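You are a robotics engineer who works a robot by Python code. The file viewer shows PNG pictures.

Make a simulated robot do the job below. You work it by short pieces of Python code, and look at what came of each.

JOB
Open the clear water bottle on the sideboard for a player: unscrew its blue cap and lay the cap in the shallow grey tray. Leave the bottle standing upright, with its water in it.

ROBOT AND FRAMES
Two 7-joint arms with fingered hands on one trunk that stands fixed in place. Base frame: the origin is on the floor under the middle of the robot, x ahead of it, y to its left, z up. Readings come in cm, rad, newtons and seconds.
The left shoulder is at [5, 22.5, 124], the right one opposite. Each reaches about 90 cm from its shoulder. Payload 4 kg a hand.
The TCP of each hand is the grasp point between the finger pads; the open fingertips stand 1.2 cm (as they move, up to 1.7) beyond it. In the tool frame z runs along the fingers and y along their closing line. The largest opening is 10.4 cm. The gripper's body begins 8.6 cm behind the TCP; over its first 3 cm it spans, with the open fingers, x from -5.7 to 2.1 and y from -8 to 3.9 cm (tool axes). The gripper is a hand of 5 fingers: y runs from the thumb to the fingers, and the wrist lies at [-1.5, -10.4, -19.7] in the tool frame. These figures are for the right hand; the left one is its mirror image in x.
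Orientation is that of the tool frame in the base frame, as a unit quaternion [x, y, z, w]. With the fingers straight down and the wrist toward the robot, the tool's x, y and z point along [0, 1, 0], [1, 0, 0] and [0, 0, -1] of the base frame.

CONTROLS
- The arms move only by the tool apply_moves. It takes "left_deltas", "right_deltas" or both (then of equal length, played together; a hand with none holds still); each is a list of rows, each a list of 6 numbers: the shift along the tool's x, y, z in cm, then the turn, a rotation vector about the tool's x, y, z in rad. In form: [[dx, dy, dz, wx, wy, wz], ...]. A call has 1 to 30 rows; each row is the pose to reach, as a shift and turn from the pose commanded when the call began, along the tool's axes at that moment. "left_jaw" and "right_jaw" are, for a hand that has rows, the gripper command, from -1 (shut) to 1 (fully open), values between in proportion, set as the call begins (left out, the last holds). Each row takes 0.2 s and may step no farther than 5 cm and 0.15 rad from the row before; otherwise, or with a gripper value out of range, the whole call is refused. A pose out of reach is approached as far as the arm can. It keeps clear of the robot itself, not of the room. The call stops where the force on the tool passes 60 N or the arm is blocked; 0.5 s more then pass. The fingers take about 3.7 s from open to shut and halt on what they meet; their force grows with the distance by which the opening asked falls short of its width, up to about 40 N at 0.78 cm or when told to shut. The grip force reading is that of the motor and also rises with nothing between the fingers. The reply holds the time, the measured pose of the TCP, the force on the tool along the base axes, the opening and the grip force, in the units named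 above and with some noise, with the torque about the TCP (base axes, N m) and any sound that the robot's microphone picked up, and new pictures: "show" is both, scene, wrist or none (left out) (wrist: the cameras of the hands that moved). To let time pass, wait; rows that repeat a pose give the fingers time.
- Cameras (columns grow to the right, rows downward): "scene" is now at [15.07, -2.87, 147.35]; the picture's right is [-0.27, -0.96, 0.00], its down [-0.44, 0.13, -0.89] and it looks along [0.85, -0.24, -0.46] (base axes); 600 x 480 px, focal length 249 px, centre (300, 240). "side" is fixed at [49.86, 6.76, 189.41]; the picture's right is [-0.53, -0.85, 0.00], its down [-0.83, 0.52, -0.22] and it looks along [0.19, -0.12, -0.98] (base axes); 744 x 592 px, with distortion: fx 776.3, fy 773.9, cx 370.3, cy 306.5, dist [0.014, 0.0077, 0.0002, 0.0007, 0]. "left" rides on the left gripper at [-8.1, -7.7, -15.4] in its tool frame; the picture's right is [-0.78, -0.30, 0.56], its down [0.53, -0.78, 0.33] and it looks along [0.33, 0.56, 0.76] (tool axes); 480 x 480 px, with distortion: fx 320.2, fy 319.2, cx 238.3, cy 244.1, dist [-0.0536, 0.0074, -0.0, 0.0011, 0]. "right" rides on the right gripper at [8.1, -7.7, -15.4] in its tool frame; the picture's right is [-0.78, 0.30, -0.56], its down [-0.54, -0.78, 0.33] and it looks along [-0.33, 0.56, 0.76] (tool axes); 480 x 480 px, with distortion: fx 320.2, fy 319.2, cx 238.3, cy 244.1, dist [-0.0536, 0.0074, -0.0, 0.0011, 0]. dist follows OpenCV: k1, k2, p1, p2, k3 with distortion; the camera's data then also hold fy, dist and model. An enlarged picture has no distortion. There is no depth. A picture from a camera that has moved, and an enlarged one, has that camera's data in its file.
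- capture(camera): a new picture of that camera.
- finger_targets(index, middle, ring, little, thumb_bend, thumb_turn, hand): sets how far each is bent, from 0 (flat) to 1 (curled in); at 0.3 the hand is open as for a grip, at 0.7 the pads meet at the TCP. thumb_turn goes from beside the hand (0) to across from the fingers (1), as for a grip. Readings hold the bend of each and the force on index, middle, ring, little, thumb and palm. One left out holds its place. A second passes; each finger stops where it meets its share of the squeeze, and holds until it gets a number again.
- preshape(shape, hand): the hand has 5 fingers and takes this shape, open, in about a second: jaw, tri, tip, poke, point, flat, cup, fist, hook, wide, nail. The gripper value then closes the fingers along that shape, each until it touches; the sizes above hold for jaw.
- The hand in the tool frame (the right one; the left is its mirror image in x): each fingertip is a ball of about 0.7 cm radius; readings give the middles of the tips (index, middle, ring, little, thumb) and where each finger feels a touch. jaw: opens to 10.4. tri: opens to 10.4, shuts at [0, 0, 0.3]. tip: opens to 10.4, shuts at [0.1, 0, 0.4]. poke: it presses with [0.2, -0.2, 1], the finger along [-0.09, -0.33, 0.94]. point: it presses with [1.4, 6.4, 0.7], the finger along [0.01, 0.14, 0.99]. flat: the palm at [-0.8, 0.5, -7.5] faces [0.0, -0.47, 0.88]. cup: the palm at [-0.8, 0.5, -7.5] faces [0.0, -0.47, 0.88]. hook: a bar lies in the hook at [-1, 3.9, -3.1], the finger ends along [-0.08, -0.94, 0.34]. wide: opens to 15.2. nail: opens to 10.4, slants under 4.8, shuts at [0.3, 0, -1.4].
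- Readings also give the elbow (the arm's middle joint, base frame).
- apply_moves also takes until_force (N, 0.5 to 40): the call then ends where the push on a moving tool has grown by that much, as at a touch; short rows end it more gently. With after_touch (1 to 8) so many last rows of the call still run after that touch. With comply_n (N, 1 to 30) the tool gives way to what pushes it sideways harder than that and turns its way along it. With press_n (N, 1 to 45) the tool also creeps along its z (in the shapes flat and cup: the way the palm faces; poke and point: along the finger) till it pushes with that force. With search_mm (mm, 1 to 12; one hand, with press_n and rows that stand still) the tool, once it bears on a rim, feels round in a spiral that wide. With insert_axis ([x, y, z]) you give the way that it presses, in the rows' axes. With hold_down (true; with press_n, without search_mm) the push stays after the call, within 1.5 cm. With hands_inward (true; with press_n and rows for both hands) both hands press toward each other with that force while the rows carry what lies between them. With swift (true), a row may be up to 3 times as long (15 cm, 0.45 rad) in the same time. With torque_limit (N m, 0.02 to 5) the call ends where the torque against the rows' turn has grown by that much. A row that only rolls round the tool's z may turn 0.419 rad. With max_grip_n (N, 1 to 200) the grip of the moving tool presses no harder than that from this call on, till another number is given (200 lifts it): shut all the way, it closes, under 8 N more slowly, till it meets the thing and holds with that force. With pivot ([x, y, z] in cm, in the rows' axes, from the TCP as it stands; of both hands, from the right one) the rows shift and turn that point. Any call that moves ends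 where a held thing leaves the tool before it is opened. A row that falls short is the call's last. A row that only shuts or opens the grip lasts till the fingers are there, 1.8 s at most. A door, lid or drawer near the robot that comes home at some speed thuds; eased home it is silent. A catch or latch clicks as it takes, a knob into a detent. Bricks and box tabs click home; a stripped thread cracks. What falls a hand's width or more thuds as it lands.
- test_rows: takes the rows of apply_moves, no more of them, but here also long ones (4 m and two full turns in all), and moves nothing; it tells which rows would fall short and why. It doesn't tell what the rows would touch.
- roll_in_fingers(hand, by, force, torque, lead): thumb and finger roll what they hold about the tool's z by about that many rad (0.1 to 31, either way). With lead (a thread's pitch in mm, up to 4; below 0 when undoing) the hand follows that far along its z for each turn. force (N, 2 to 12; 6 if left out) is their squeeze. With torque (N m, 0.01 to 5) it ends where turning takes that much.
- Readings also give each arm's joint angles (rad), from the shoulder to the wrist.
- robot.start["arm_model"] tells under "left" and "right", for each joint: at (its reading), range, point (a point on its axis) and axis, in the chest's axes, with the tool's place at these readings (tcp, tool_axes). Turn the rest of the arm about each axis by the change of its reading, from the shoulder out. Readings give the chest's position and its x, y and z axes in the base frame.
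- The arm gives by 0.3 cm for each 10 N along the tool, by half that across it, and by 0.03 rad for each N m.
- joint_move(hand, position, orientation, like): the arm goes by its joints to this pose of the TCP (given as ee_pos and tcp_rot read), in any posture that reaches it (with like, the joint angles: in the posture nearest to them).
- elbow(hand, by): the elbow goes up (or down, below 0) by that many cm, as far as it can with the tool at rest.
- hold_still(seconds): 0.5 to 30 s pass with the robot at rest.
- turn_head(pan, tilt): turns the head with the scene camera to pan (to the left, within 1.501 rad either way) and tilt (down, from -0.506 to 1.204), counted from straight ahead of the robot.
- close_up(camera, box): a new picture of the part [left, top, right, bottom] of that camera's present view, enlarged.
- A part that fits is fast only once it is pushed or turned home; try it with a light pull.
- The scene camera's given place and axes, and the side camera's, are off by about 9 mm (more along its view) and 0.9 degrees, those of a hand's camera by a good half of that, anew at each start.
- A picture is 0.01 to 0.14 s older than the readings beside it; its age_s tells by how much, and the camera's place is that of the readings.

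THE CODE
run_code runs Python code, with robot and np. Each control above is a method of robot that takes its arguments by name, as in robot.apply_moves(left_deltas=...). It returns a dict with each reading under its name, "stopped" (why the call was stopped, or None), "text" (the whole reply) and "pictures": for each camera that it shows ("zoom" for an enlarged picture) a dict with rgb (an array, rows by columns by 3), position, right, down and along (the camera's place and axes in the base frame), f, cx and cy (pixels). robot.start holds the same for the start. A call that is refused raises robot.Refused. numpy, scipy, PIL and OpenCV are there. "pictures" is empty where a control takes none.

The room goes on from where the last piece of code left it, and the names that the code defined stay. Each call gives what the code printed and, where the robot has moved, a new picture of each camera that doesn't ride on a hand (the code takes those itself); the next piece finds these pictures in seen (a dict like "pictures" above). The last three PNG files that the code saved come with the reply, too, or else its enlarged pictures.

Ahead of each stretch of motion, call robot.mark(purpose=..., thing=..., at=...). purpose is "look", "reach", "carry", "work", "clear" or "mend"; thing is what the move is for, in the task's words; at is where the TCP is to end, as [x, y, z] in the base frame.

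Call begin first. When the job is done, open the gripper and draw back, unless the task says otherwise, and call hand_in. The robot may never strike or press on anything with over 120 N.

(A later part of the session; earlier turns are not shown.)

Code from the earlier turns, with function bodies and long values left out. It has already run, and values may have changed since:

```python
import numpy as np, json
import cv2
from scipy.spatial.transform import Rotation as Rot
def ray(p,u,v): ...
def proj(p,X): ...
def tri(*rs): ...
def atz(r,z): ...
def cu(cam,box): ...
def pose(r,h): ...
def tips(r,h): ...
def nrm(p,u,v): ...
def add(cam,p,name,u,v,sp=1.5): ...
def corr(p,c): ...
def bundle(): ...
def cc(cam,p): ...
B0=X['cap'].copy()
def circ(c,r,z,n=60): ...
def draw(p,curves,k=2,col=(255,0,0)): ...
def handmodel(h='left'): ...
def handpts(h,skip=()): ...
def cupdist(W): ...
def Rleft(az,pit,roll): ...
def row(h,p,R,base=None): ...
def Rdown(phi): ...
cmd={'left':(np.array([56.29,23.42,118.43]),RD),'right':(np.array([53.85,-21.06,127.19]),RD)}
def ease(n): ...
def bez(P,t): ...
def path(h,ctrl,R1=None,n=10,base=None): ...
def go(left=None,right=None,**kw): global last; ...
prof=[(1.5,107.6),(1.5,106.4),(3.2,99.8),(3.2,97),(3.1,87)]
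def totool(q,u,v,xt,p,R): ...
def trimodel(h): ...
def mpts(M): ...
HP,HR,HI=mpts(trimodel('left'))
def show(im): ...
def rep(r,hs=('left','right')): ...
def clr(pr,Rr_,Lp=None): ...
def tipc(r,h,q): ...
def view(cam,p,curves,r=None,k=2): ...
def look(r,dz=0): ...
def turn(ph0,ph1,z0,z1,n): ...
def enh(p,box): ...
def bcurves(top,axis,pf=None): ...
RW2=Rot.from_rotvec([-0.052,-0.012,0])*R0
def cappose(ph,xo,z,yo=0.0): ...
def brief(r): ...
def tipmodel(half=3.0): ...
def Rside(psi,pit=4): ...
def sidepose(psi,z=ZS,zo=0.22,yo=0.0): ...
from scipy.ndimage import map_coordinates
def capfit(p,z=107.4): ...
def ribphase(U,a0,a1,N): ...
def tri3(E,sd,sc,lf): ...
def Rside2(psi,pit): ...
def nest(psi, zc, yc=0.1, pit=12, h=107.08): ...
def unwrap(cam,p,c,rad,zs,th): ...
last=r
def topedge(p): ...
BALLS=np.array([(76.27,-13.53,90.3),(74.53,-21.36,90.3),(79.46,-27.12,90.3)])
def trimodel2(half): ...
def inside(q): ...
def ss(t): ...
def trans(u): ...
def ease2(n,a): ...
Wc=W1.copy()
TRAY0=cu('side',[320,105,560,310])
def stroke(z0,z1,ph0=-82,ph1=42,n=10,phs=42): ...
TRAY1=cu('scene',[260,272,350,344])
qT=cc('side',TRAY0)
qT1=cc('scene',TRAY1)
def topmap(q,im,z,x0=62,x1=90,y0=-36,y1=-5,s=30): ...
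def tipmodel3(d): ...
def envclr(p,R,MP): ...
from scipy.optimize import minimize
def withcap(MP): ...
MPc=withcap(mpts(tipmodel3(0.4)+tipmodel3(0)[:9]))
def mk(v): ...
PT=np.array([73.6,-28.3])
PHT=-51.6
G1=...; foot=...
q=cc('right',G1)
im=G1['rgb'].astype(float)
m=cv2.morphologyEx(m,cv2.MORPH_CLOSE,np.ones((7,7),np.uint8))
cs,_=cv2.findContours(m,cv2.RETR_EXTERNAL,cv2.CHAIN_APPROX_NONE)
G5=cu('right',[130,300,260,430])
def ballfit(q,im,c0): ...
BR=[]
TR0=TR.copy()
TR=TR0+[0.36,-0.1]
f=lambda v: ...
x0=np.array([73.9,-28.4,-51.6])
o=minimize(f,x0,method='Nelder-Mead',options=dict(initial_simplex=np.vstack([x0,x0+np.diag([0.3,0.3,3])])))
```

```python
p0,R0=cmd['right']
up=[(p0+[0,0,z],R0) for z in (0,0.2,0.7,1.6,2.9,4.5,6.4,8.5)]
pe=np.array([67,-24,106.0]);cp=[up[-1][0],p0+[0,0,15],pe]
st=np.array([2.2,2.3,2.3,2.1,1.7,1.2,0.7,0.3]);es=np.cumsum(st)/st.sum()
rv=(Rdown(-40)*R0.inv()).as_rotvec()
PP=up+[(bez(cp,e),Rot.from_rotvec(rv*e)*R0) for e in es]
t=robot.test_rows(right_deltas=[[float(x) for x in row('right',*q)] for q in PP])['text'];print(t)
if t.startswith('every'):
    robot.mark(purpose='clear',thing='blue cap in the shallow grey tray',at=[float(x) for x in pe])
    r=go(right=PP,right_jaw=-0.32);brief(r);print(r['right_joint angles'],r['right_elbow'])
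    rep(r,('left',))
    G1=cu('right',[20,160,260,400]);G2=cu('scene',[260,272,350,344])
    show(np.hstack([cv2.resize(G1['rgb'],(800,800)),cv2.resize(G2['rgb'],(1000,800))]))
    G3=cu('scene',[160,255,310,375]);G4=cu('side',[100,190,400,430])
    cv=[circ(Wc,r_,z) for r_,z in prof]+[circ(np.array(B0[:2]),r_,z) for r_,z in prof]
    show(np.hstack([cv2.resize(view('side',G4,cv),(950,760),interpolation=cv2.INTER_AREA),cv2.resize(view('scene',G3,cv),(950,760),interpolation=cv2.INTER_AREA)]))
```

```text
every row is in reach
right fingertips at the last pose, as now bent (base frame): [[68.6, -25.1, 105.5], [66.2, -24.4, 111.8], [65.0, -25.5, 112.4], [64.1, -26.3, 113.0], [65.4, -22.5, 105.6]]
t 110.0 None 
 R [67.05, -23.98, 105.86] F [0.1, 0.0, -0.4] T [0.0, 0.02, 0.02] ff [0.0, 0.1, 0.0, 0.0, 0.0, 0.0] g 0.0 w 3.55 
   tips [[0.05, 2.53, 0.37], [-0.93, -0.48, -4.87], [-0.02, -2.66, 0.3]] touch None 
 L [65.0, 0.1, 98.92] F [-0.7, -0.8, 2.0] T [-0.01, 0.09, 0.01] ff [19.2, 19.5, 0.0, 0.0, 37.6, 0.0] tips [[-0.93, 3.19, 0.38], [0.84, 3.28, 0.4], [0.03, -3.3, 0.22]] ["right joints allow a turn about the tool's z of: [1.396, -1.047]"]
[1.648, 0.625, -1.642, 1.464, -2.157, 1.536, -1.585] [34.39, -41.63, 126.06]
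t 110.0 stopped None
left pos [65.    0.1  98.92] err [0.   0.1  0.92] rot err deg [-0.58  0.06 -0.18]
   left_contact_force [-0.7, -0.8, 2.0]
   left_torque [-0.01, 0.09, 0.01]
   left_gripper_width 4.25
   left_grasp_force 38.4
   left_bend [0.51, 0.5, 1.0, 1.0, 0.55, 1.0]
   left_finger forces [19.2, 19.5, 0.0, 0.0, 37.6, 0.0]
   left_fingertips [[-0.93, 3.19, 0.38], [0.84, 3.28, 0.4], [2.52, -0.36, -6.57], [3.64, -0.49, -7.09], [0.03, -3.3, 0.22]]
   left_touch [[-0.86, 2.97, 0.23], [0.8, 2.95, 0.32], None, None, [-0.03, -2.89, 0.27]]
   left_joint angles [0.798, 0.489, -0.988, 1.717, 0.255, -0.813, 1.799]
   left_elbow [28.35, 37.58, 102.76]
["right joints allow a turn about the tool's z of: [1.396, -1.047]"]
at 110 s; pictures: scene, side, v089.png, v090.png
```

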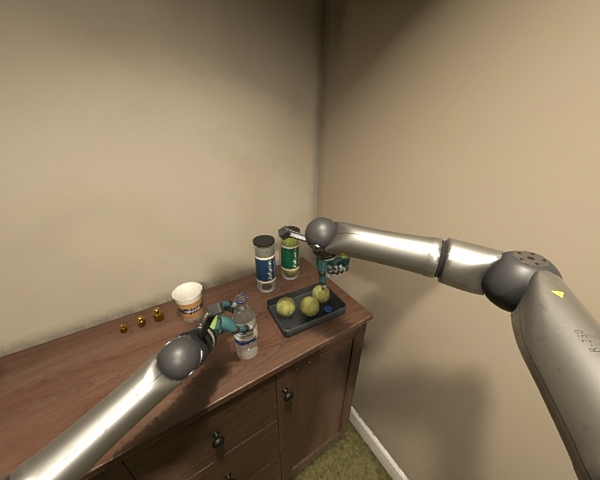

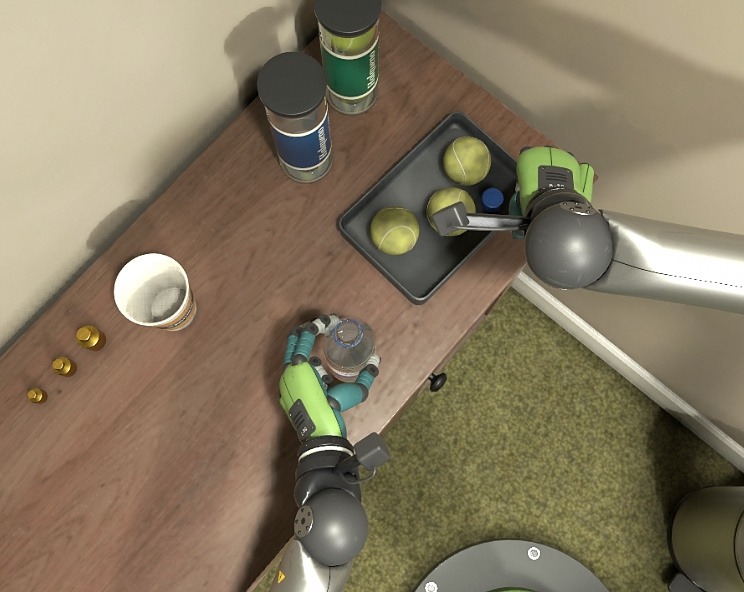

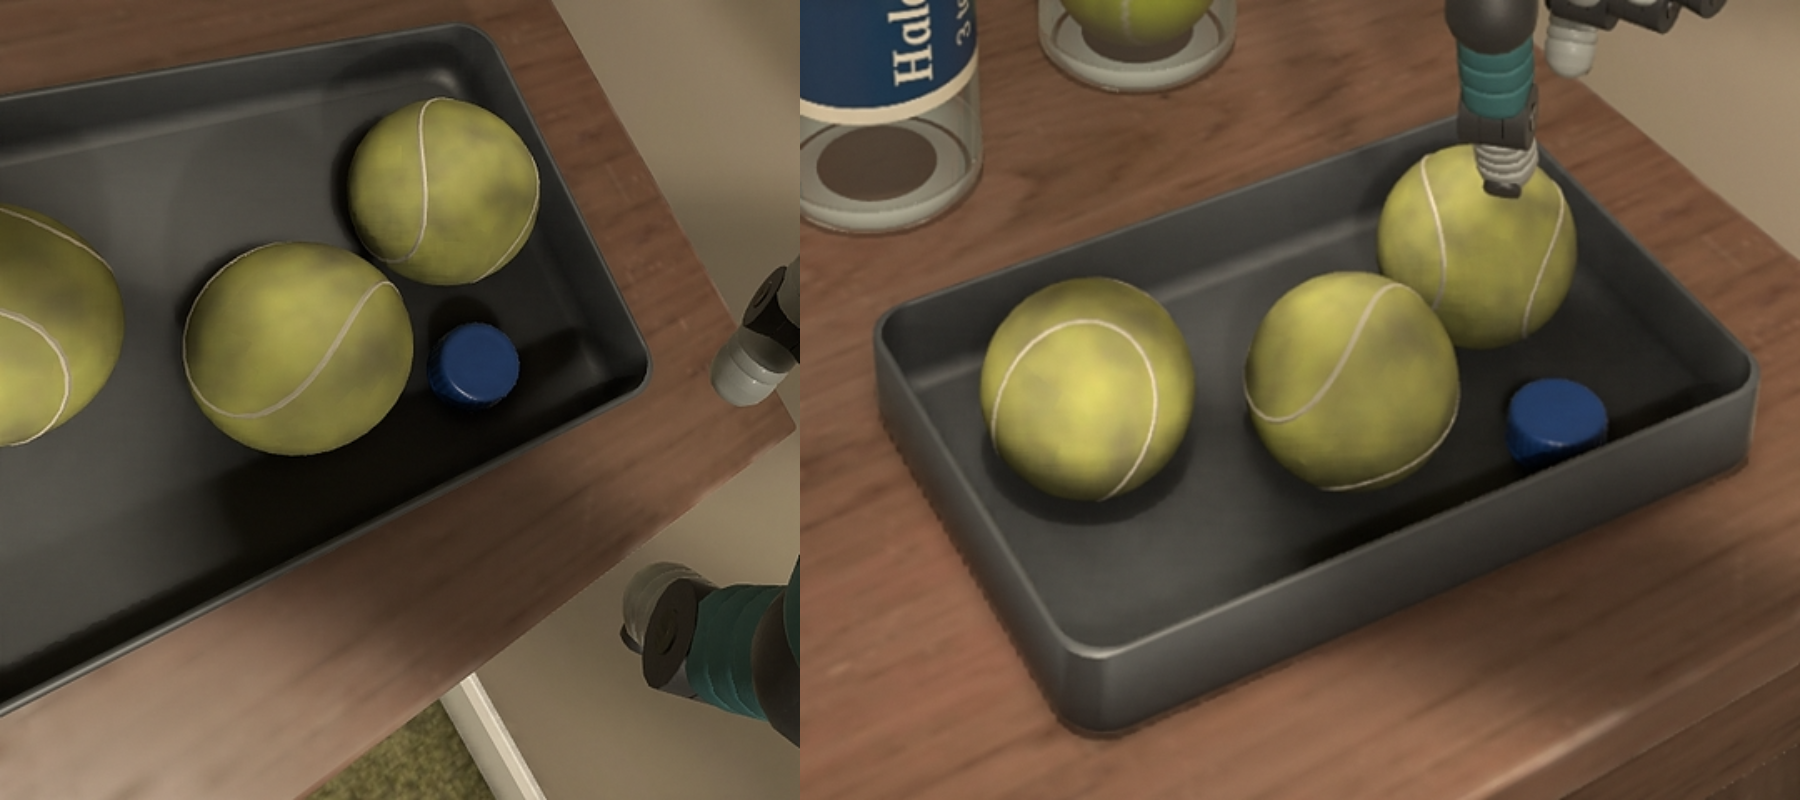

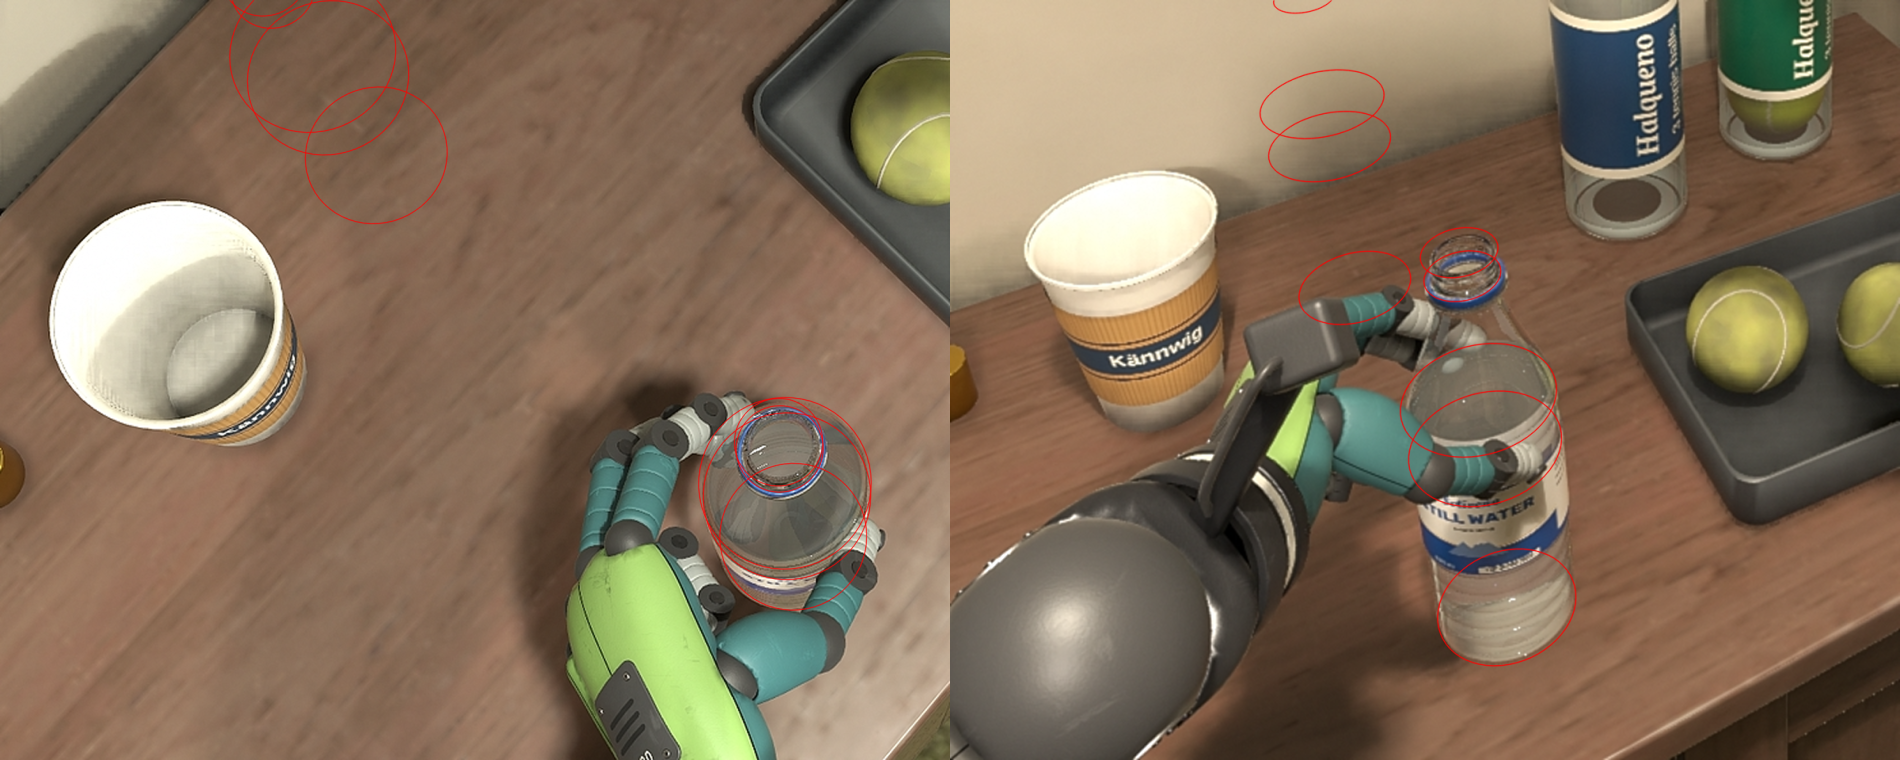

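```python
import re,json
t=robot.test_rows(left_deltas=[[0,0,0,0,0,0]])['text'];print(t)
pm,Rm=pose(last,'left');ft=np.array(last['left_fingertips'])
FT=np.array(json.loads(re.search(r'(\[\[.*\]\])',t).group(1)))
print((FT-RW2.apply(ft)).mean(0),(FT-Rm.apply(ft)).mean(0))
cmd['left']=((FT-RW2.apply(ft)).mean(0),RW2)
t2=robot.test_rows(left_deltas=[[float(x) for x in row('left',cmd['left'][0]+[0,0,20],RW2)]])['text'];print(np.array(json.loads(re.search(r'(\[\[.*\]\])',t2).group(1))).mean(0)-FT.mean(0))
RZ=lambda a:Rot.from_euler('z',a,degrees=True)*RW2
for xy in ((88.85,6.85),(87.8,5.5),(87.3,4.8),(87.8,4.2),(86.6,5.0)):
    for a in (15,22,28,32,38):
        p=np.r_[xy,98.9];d=cupdist(p+RZ(a).apply(HP))-HR
        t=robot.test_rows(left_deltas=[[float(x) for x in row('left',*q)] for q in ((cmd['left'][0]+[0,0,2.5],RW2),(p+[0,0,2.5],RZ(a)),(p-[0,0,0.6],RZ(a)))])['text'].split('\n')[0]
        print(xy,round(np.linalg.norm(np.array(xy)-B0[:2]),1),a,round(d.min(),2),HI[d.argmin()],t[:150])
```

```text
every row is in reach
left fingertips at the last pose, as now bent (base frame): [[68.3, 0.2, 99.6], [68.2, 1.2, 98.3], [62.2, 6.2, 100.7], [61.8, 7.2, 100.0], [62.0, -1.4, 98.3]]
[65.06 -0.05 98.79] [65.05 -0.06 98.82]
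[-0.02  0.14 20.  ]
(88.85, 6.85) 0.0 15 0.01 3 every row is in reach
(88.85, 6.85) 0.0 22 -0.08 3 every row is in reach
(88.85, 6.85) 0.0 28 -0.08 3 every row is in reach
(88.85, 6.85) 0.0 32 -0.06 3 every row is in reach
(88.85, 6.85) 0.0 38 0.06 3 every row is in reach
(87.8, 5.5) 1.7 15 0.33 3 every row is in reach
(87.8, 5.5) 1.7 22 0.35 3 every row is in reach
(87.8, 5.5) 1.7 28 0.45 3 every row is in reach
(87.8, 5.5) 1.7 32 0.59 3 every row is in reach
(87.8, 5.5) 1.7 38 0.92 3 every row is in reach
(87.3, 4.8) 2.6 15 0.55 3 every row is in reach
(87.3, 4.8) 2.6 22 0.65 3 every row is in reach
(87.3, 4.8) 2.6 28 0.87 3 every row is in reach
(87.3, 4.8) 2.6 32 1.09 3 every row is in reach
(87.3, 4.8) 2.6 38 1.53 3 every row is in reach
(87.8, 4.2) 2.9 15 0.93 3 every row is in reach
(87.8, 4.2) 2.9 22 1.02 3 every row is in reach
(87.8, 4.2) 2.9 28 1.25 3 every row is in reach
(87.8, 4.2) 2.9 32 1.48 3 every row is in reach
(87.8, 4.2) 2.9 38 1.94 3 every row is in reach
(86.6, 5.0) 2.9 15 0.38 3 every row is in reach
(86.6, 5.0) 2.9 22 0.5 3 every row is in reach
(86.6, 5.0) 2.9 28 0.75 3 every row is in reach
(86.6, 5.0) 2.9 32 1.0 3 every row is in reach
(86.6, 5.0) 2.9 38 1.48 3 every row is in reach
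at 110 s; pictures: scene, side
```

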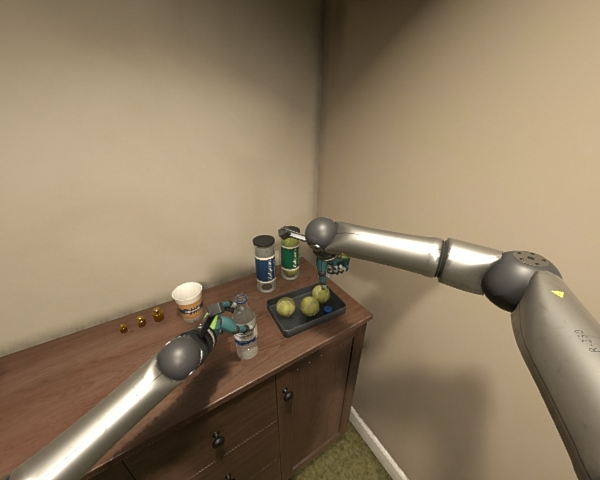

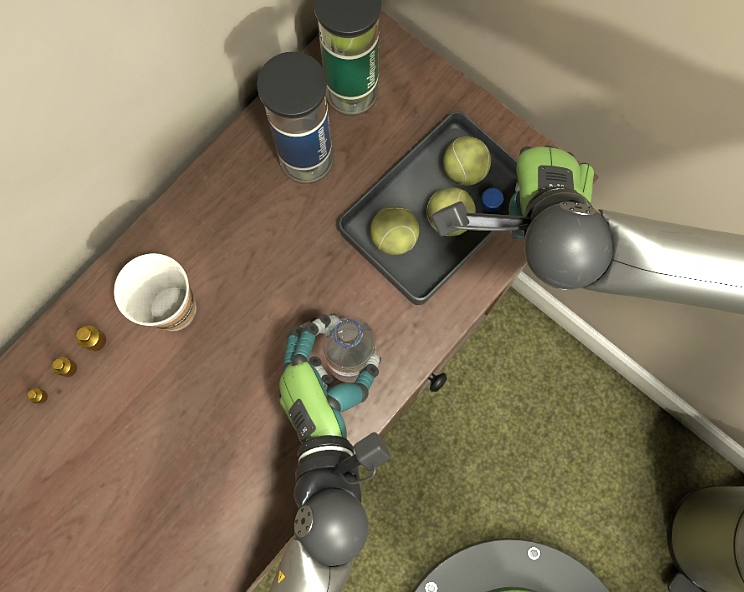

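```python
RW3=Rot.from_rotvec([-0.007,-0.001,-0.002])*RW2
cmd['left']=(np.array([65.05,-0.05,98.8]),RW3)
RZ=lambda a:Rot.from_euler('z',a,degrees=True)*RW3
BT=np.array([87.5,4.8])
PP=path('left',[np.array([65.05,-0.05,103.0]),np.array([84.5,3.2,103.2]),np.r_[BT,100.1]],RZ(37),20)
print([(round(float((cupdist(p+R.apply(HP))-HR).min()),1),clr(*cmd['right'],(p,R))[0],round(float(p[2]),1),round(float(p[0]),1)) for p,R in PP])
t=robot.test_rows(left_deltas=[[float(x) for x in row('left',*q)] for q in PP+[(np.r_[BT,98.4],RZ(37))]])['text'];print(t)
if t.startswith('every'):
    robot.mark(purpose='carry',thing='open water bottle back to its place',at=[87.5,4.8,98.9])
    r=go(left=PP,max_grip_n=30);rep(r,('left',))
    def look4(r,dz):
        G3=cu('scene',[160,225,280,321]);G4=cu('side',[95,165,295,335]);G5=cu('left',[60,60,480,480])
        cv=[circ(BT,r_,z+dz) for r_,z in prof]
        show(np.hstack([cv2.resize(view('side',G4,cv),(950,760),interpolation=cv2.INTER_AREA),cv2.resize(view('scene',G3,cv),(950,760),interpolation=cv2.INTER_AREA)]))
        show(view('left',G5,cv));return G3,G4,G5
    G=look4(r,r['left_ee_pos'][2]-98.95)
```

```text
[(12.8, 17.8, 98.9, 65.1), (12.8, 17.5, 99.4, 65.2), (12.6, 16.9, 99.9, 65.6), (12.1, 16.2, 100.5, 66.4), (11.4, 15.3, 101.0, 67.6), (10.4, 14.3, 101.5, 69.1), (9.3, 13.3, 101.8, 70.8), (8.3, 12.4, 102.0, 72.5), (7.5, 11.7, 102.1, 74.3), (6.7, 11.0, 102.2, 76.0), (6.1, 10.5, 102.2, 77.7), (5.5, 10.2, 102.1, 79.4), (5.1, 10.2, 102.0, 81.1), (4.7, 10.4, 101.8, 82.8), (3.9, 10.9, 101.5, 84.3), (3.4, 11.5, 101.1, 85.6), (2.9, 12.1, 100.8, 86.5), (2.5, 12.5, 100.4, 87.1), (2.3, 12.8, 100.2, 87.4), (2.2, 12.9, 100.1, 87.5)]
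every row is in reach
left fingertips at the last pose, as now bent (base frame): [[89.9, 6.9, 99.2], [89.2, 7.7, 97.9], [81.5, 8.0, 100.3], [80.5, 8.6, 99.6], [85.9, 1.9, 97.9]]
t 114.2 stopped None
left pos [87.5   4.77 99.95] err [ 0.   -0.03 -0.15] rot err deg [ 0.15  0.07 -0.28]
   left_contact_force [-0.4, -0.7, -4.2]
   left_torque [0.01, 0.01, -0.03]
   left_gripper_width 4.33
   left_grasp_force 29.6
   left_bend [0.51, 0.5, 1.0, 1.0, 0.55, 1.0]
   left_finger forces [14.2, 14.7, 0.0, 0.0, 27.9, 0.1]
   left_fingertips [[-0.76, 3.25, 0.37], [0.86, 3.22, 0.44], [2.52, -0.36, -6.57], [3.64, -0.49, -7.09], [-0.03, -3.47, 0.31]]
   left_touch [[-0.78, 2.94, 0.33], [0.89, 2.89, 0.39], None, None, [0.1, -2.95, 0.31]]
   left_joint angles [1.189, -0.047, -0.998, 0.567, -0.117, -0.796, 2.241]
   left_elbow [38.03, 19.25, 111.87]
["left joints allow a turn about the tool's z of: [0.873, -0.349]"]
at 114 s; pictures: scene, side, v091.png, v092.png
```

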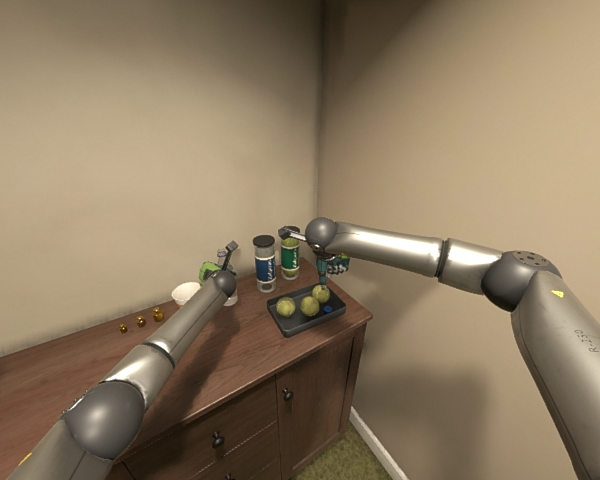

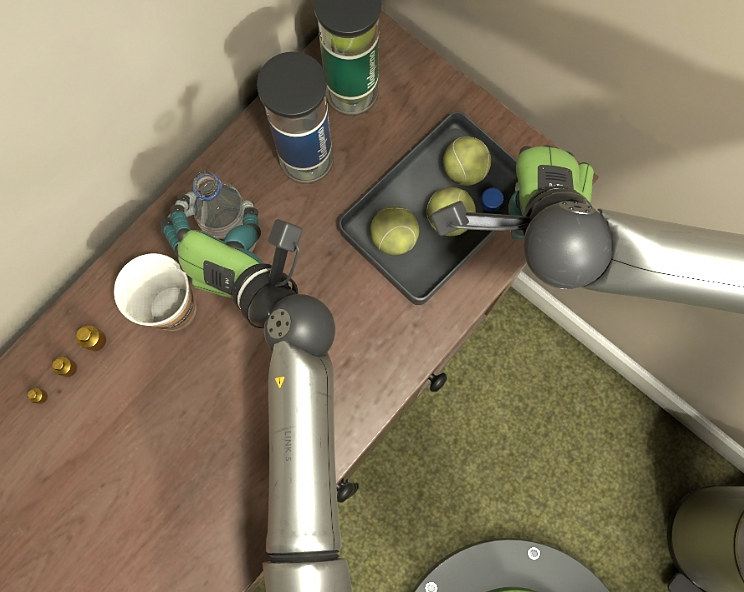

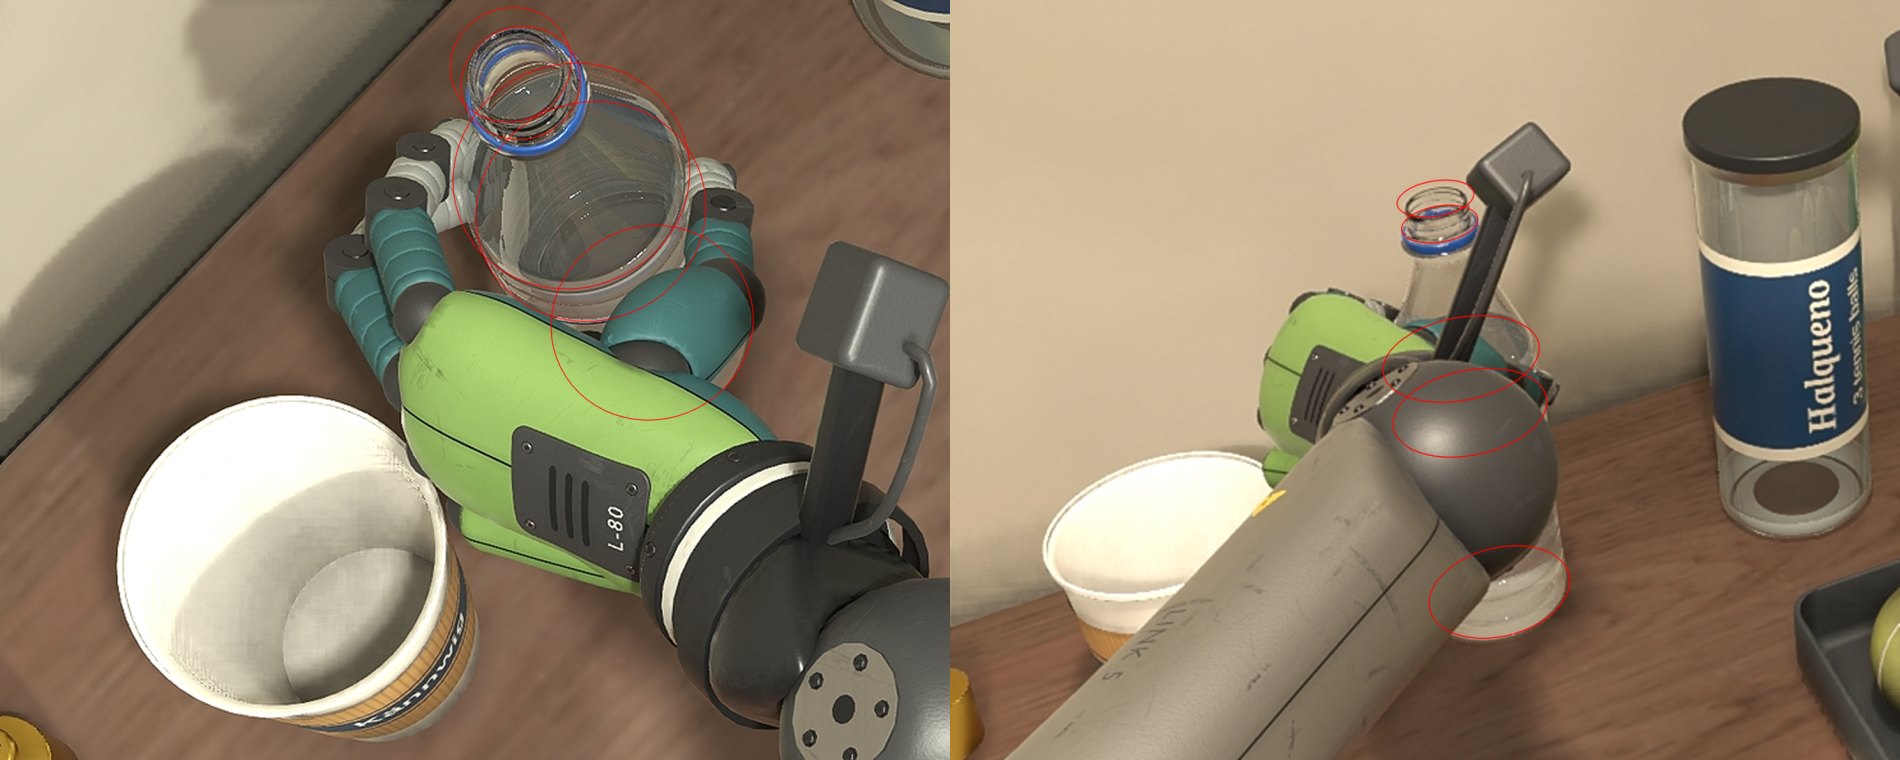

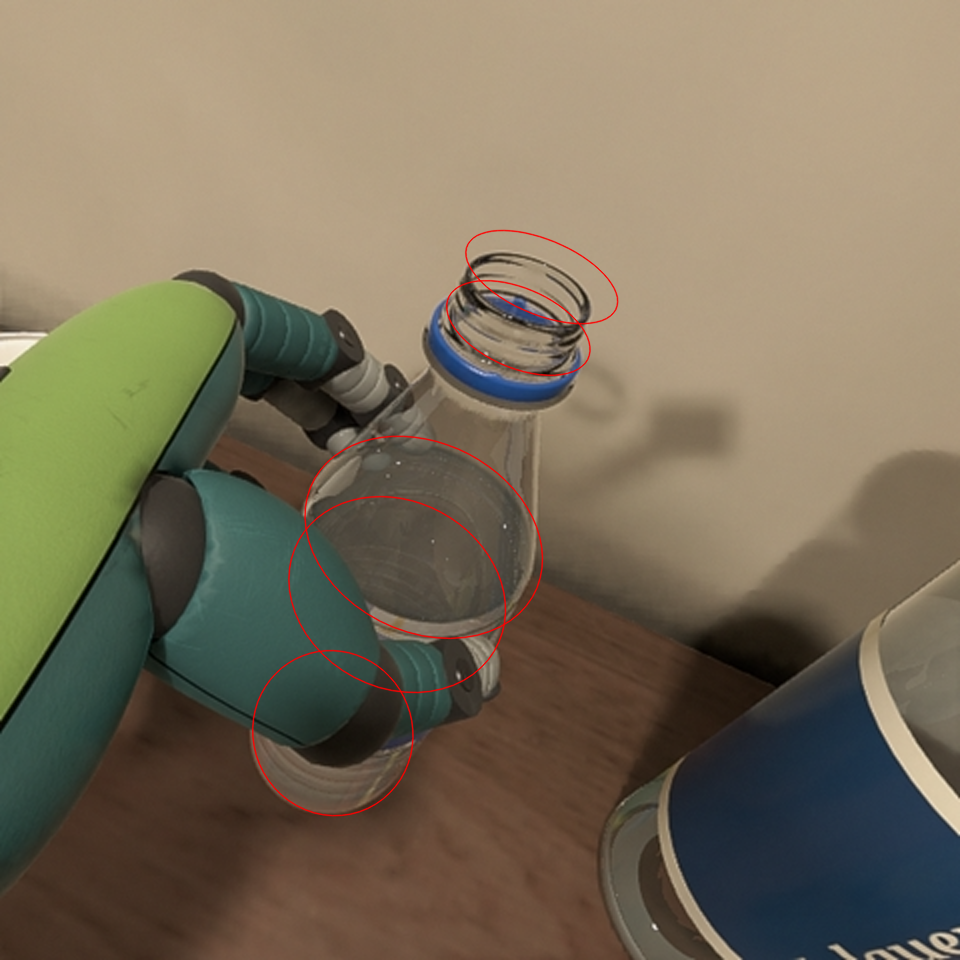

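```python
robot.mark(purpose='carry',thing='open water bottle back to its place',at=[87.5,4.8,98.9])
r=go(left=[(np.r_[BT,z],RZ(37)) for z in (99.85,99.55,99.3,99.15,99.0,98.87,98.75,98.62,98.5)],until_force=3.5);rep(r,('left',))
G=look4(r,0)
```

```text
t 116.4 stopped stopped in row 9 (left hand): the force on the tool changed by as much as was asked; the commanded pose now lies on the row's line, as far along as the tool got
left pos [87.42  4.71 98.94] err [0. 0. 0.] rot err deg [0. 0. 0.]
   left_contact_force [0.5, -0.2, -2.5]
   left_torque [-0.06, -0.03, -0.01]
   left_gripper_width 4.39
   left_grasp_force 29.6
   left_bend [0.51, 0.5, 1.0, 1.0, 0.55, 1.0]
   left_finger forces [14.2, 14.6, 0.0, 0.0, 28.1, 0.0]
   left_fingertips [[-0.76, 3.25, 0.37], [0.86, 3.22, 0.44], [2.52, -0.36, -6.57], [3.64, -0.49, -7.09], [-0.03, -3.47, 0.31]]
   left_touch [[-0.67, 2.94, 0.3], [0.91, 2.91, 0.37], None, None, [0.15, -2.95, 0.27]]
   left_joint angles [1.244, -0.03, -1.257, 0.532, 0.051, -0.775, 2.365]
   left_elbow [38.33, 19.6, 113.58]
["left joints allow a turn about the tool's z of: [1.047, -0.349]", "stopped in row 9 (left hand): the force on the tool changed by as much as was asked; the commanded pose now lies on the row's line, as far along as the tool got"]
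at 116 s; pictures: scene, side, v093.png, v094.png
```

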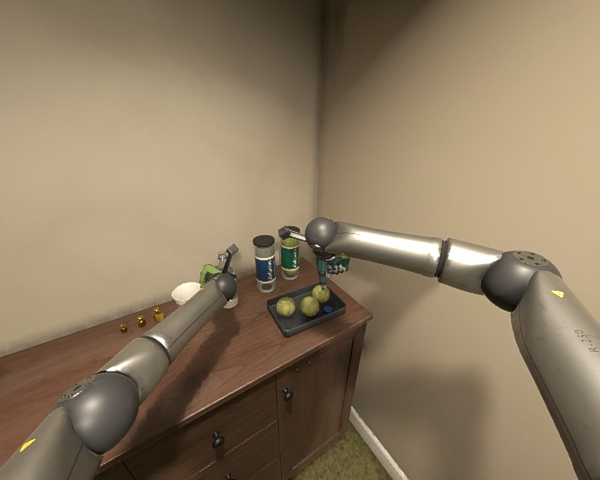

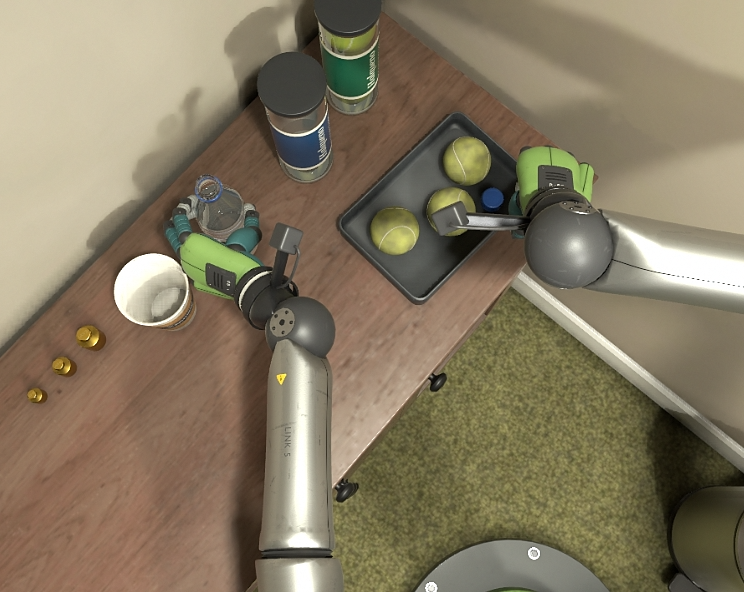

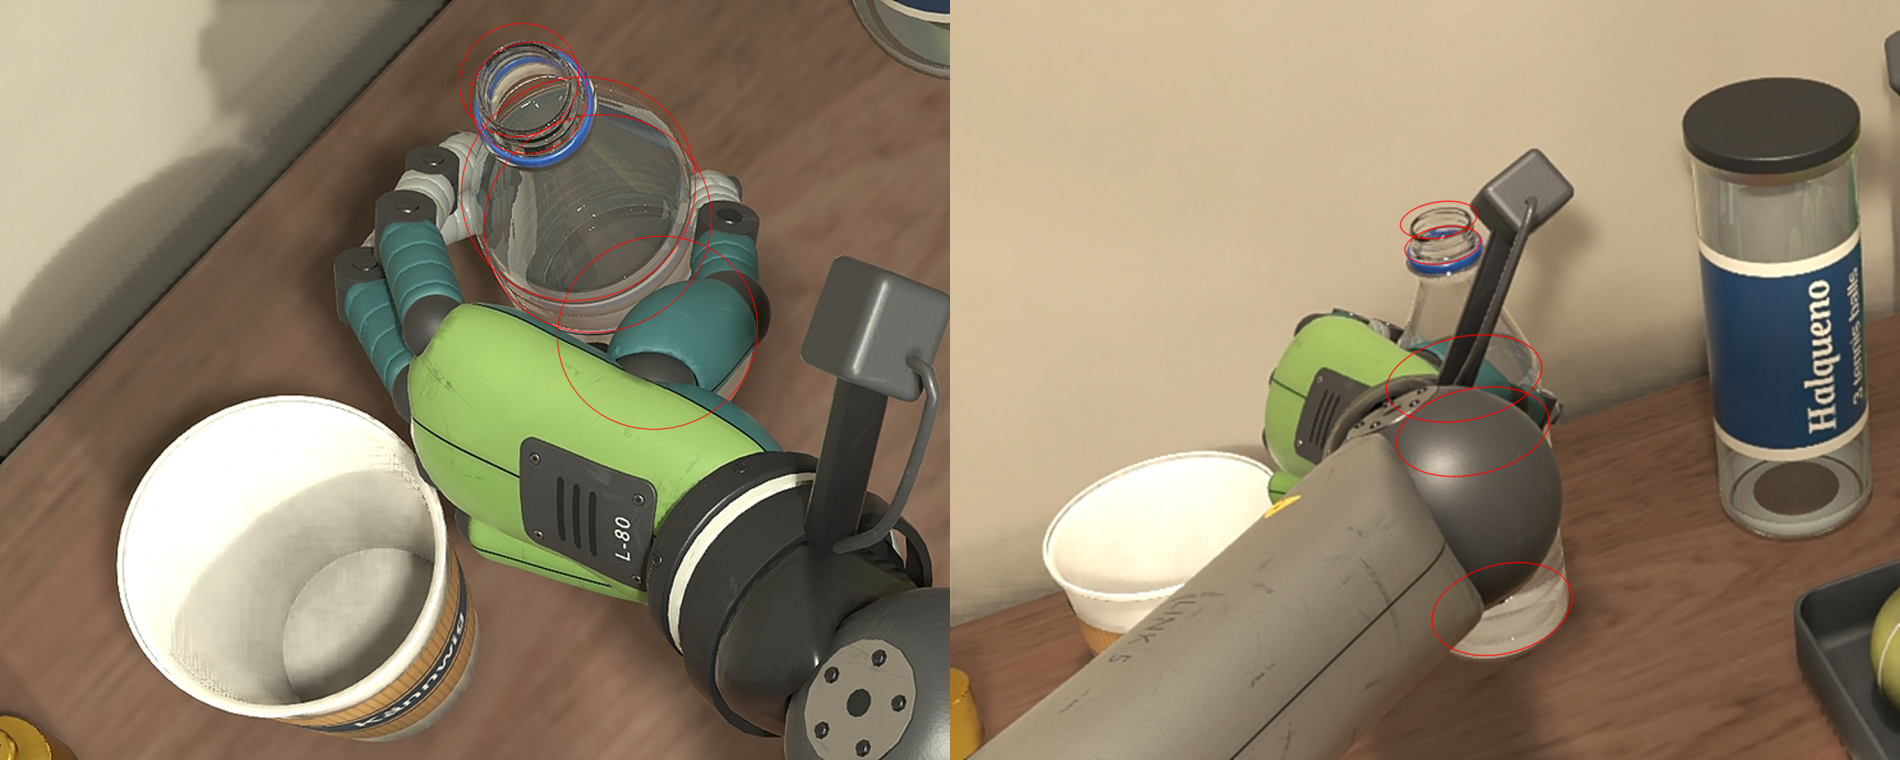

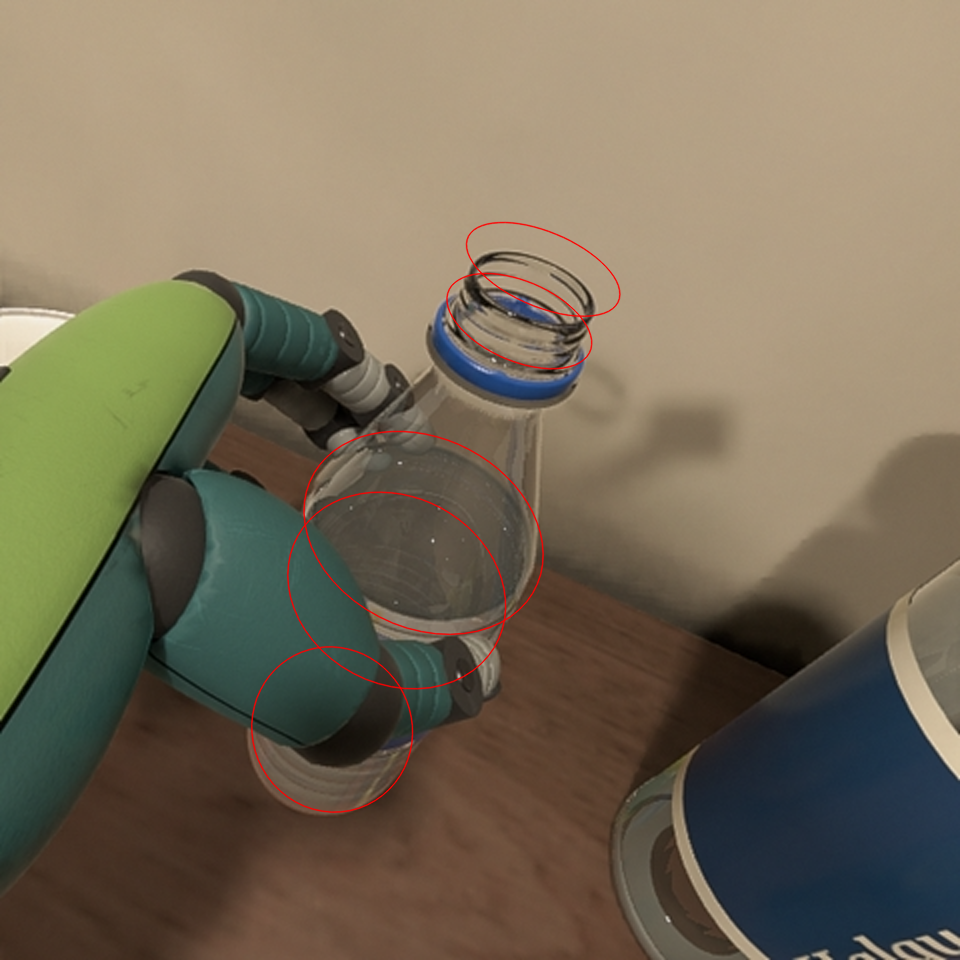

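```python
p0,R0=cmd['left']
def lb(p,R):
    Wp=p+R.apply(HP);rr=np.hypot(*(Wp[:,:2]-BT).T)-np.interp(Wp[:,2],[99.8,105.3,108],[3.2,1.7,1.6]);zz=Wp[:,2]-107.6
    return round(float((np.where(zz>0,np.hypot(np.maximum(rr,0),zz),rr)-HR).min()),1)
bk=-R0.apply([0,0,1]);bk[2]=0;bk/=np.linalg.norm(bk)
pe=np.array([66,14,111.0])
PP=[(p0,R0)]+path('left',[p0+bk*7+[0,0,10],pe],Rot.from_euler('z',-12,degrees=True)*R0,15)
cl=[(lb(p,R),round(float((cupdist(p+R.apply(HP))-HR).min()),1),clr(*cmd['right'],(p,R))[0]) for p,R in PP];print(cl)
t=robot.test_rows(left_deltas=[[float(x) for x in row('left',*q)] for q in PP])['text'];print(t)
if t.startswith('every') and np.min(cl,0)[0]>0.3 and np.min(cl,0)[1]>1.0:
    robot.mark(purpose='clear',thing='open water bottle',at=[float(x) for x in pe])
    r=go(left=PP,left_jaw=0.75);rep(r,('left',))
    G=look4(r,0)
```

```text
[(0.5, 1.5, 13.3), (0.6, 1.6, 13.2), (1.2, 1.8, 12.9), (2.0, 2.4, 12.5), (2.6, 3.6, 12.3), (3.7, 5.2, 12.3), (4.9, 6.6, 12.8), (6.5, 7.9, 13.7), (8.4, 9.0, 15.0), (10.5, 9.9, 16.6), (12.8, 11.0, 18.3), (15.0, 12.1, 20.0), (16.8, 13.2, 21.3), (18.1, 14.0, 21.7), (18.9, 14.6, 22.1), (19.2, 14.7, 22.2)]
every row is in reach
left fingertips at the last pose, as now bent (base frame): [[68.8, 15.7, 111.7], [68.3, 16.5, 110.3], [60.8, 18.4, 112.8], [60.0, 19.2, 112.2], [63.8, 11.5, 110.5]]
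t 121.0 stopped None
left pos [ 66.2   14.   110.87] err [ 0.2   0.   -0.13] rot err deg [-0.27 -0.25  0.5 ]
   left_contact_force [-0.2, -0.4, 0.2]
   left_torque [0.0, -0.01, 0.02]
   left_gripper_width 8.97
   left_grasp_force 0.0
   left_bend [0.35, 0.35, 0.95, 0.96, 0.36, 0.98]
   left_finger forces [0.0, 0.1, 0.0, 0.0, 0.0, 0.0]
   left_fingertips [[-0.75, 5.32, 0.38], [0.87, 5.27, 0.29], [2.56, -0.7, -5.53], [3.66, -0.8, -6.25], [0.08, -5.28, 0.27]]
   left_joint angles [1.141, 0.766, -1.145, 1.948, 0.302, -1.244, 2.231]
   left_elbow [29.49, 45.44, 113.48]
["left joints allow a turn about the tool's z of: [6.283, -1.571]"]
at 121 s; pictures: scene, side, v095.png, v096.png
```

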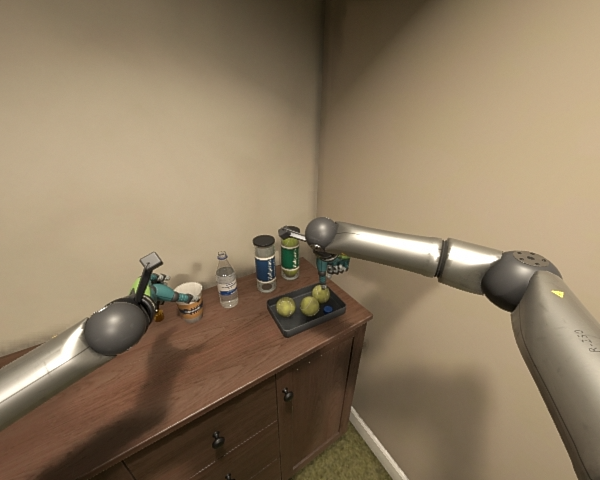

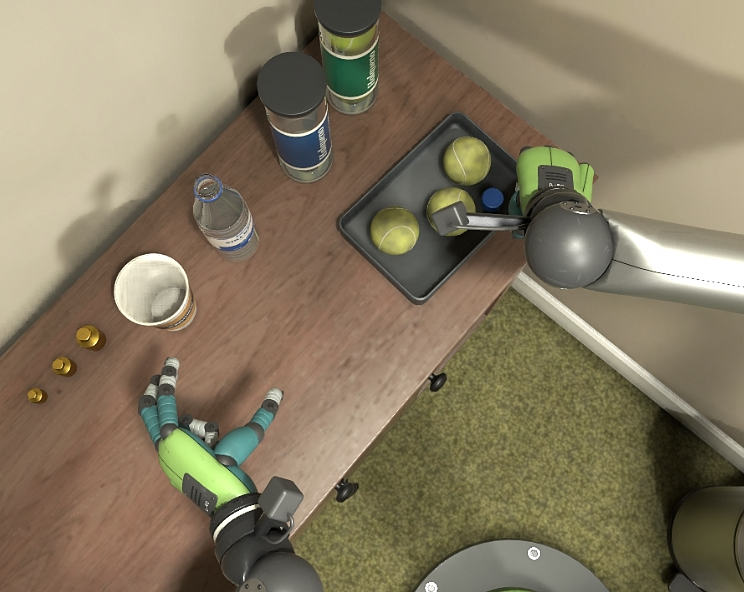

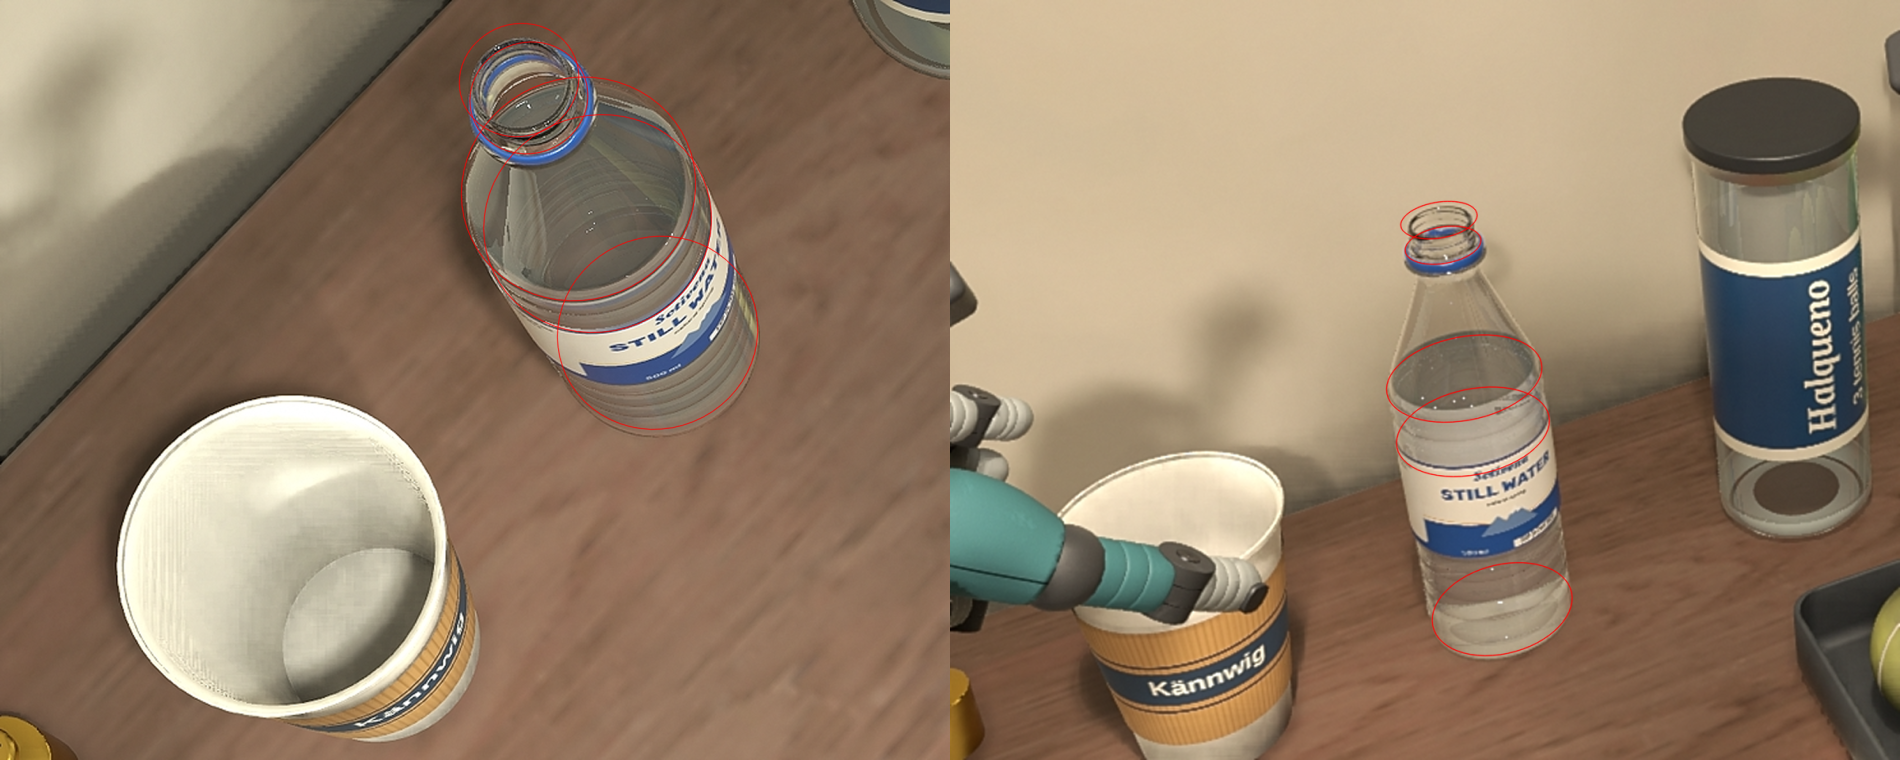

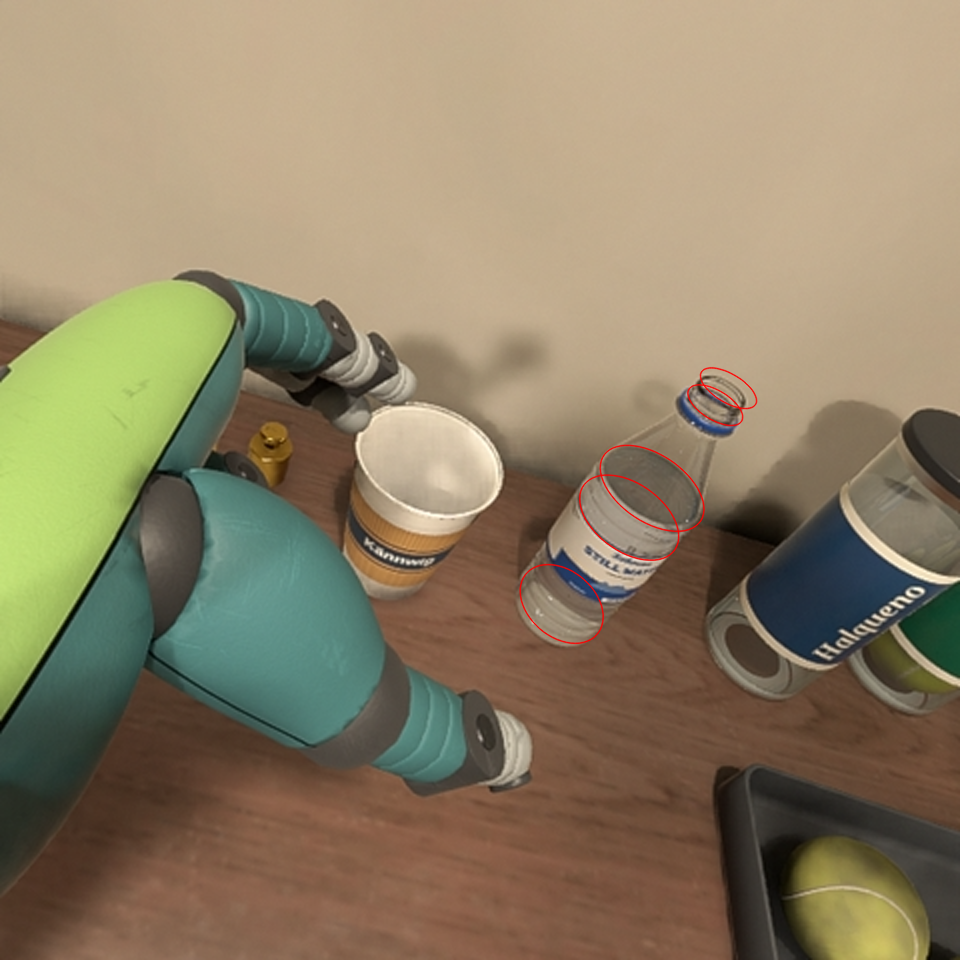

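```python
S0=robot.start['pictures']
a=lambda im,b,k:cv2.resize(np.ascontiguousarray(im[b[1]:b[3],b[0]:b[2]]),None,fx=k,fy=k,interpolation=cv2.INTER_CUBIC)
show(np.hstack([a(S0['side']['rgb'],(0,0,600,440),1.55),a(seen['side']['rgb'],(0,0,600,440),1.55)]))
show(np.hstack([a(S0['scene']['rgb'],(190,240,255,315),7),a(seen['scene']['rgb'],(190,240,255,315),7),a(S0['side']['rgb'],(170,165,265,270),5),a(seen['side']['rgb'],(170,165,265,270),5)]))
```

```text
at 121 s; pictures: v097.png, v098.png
```

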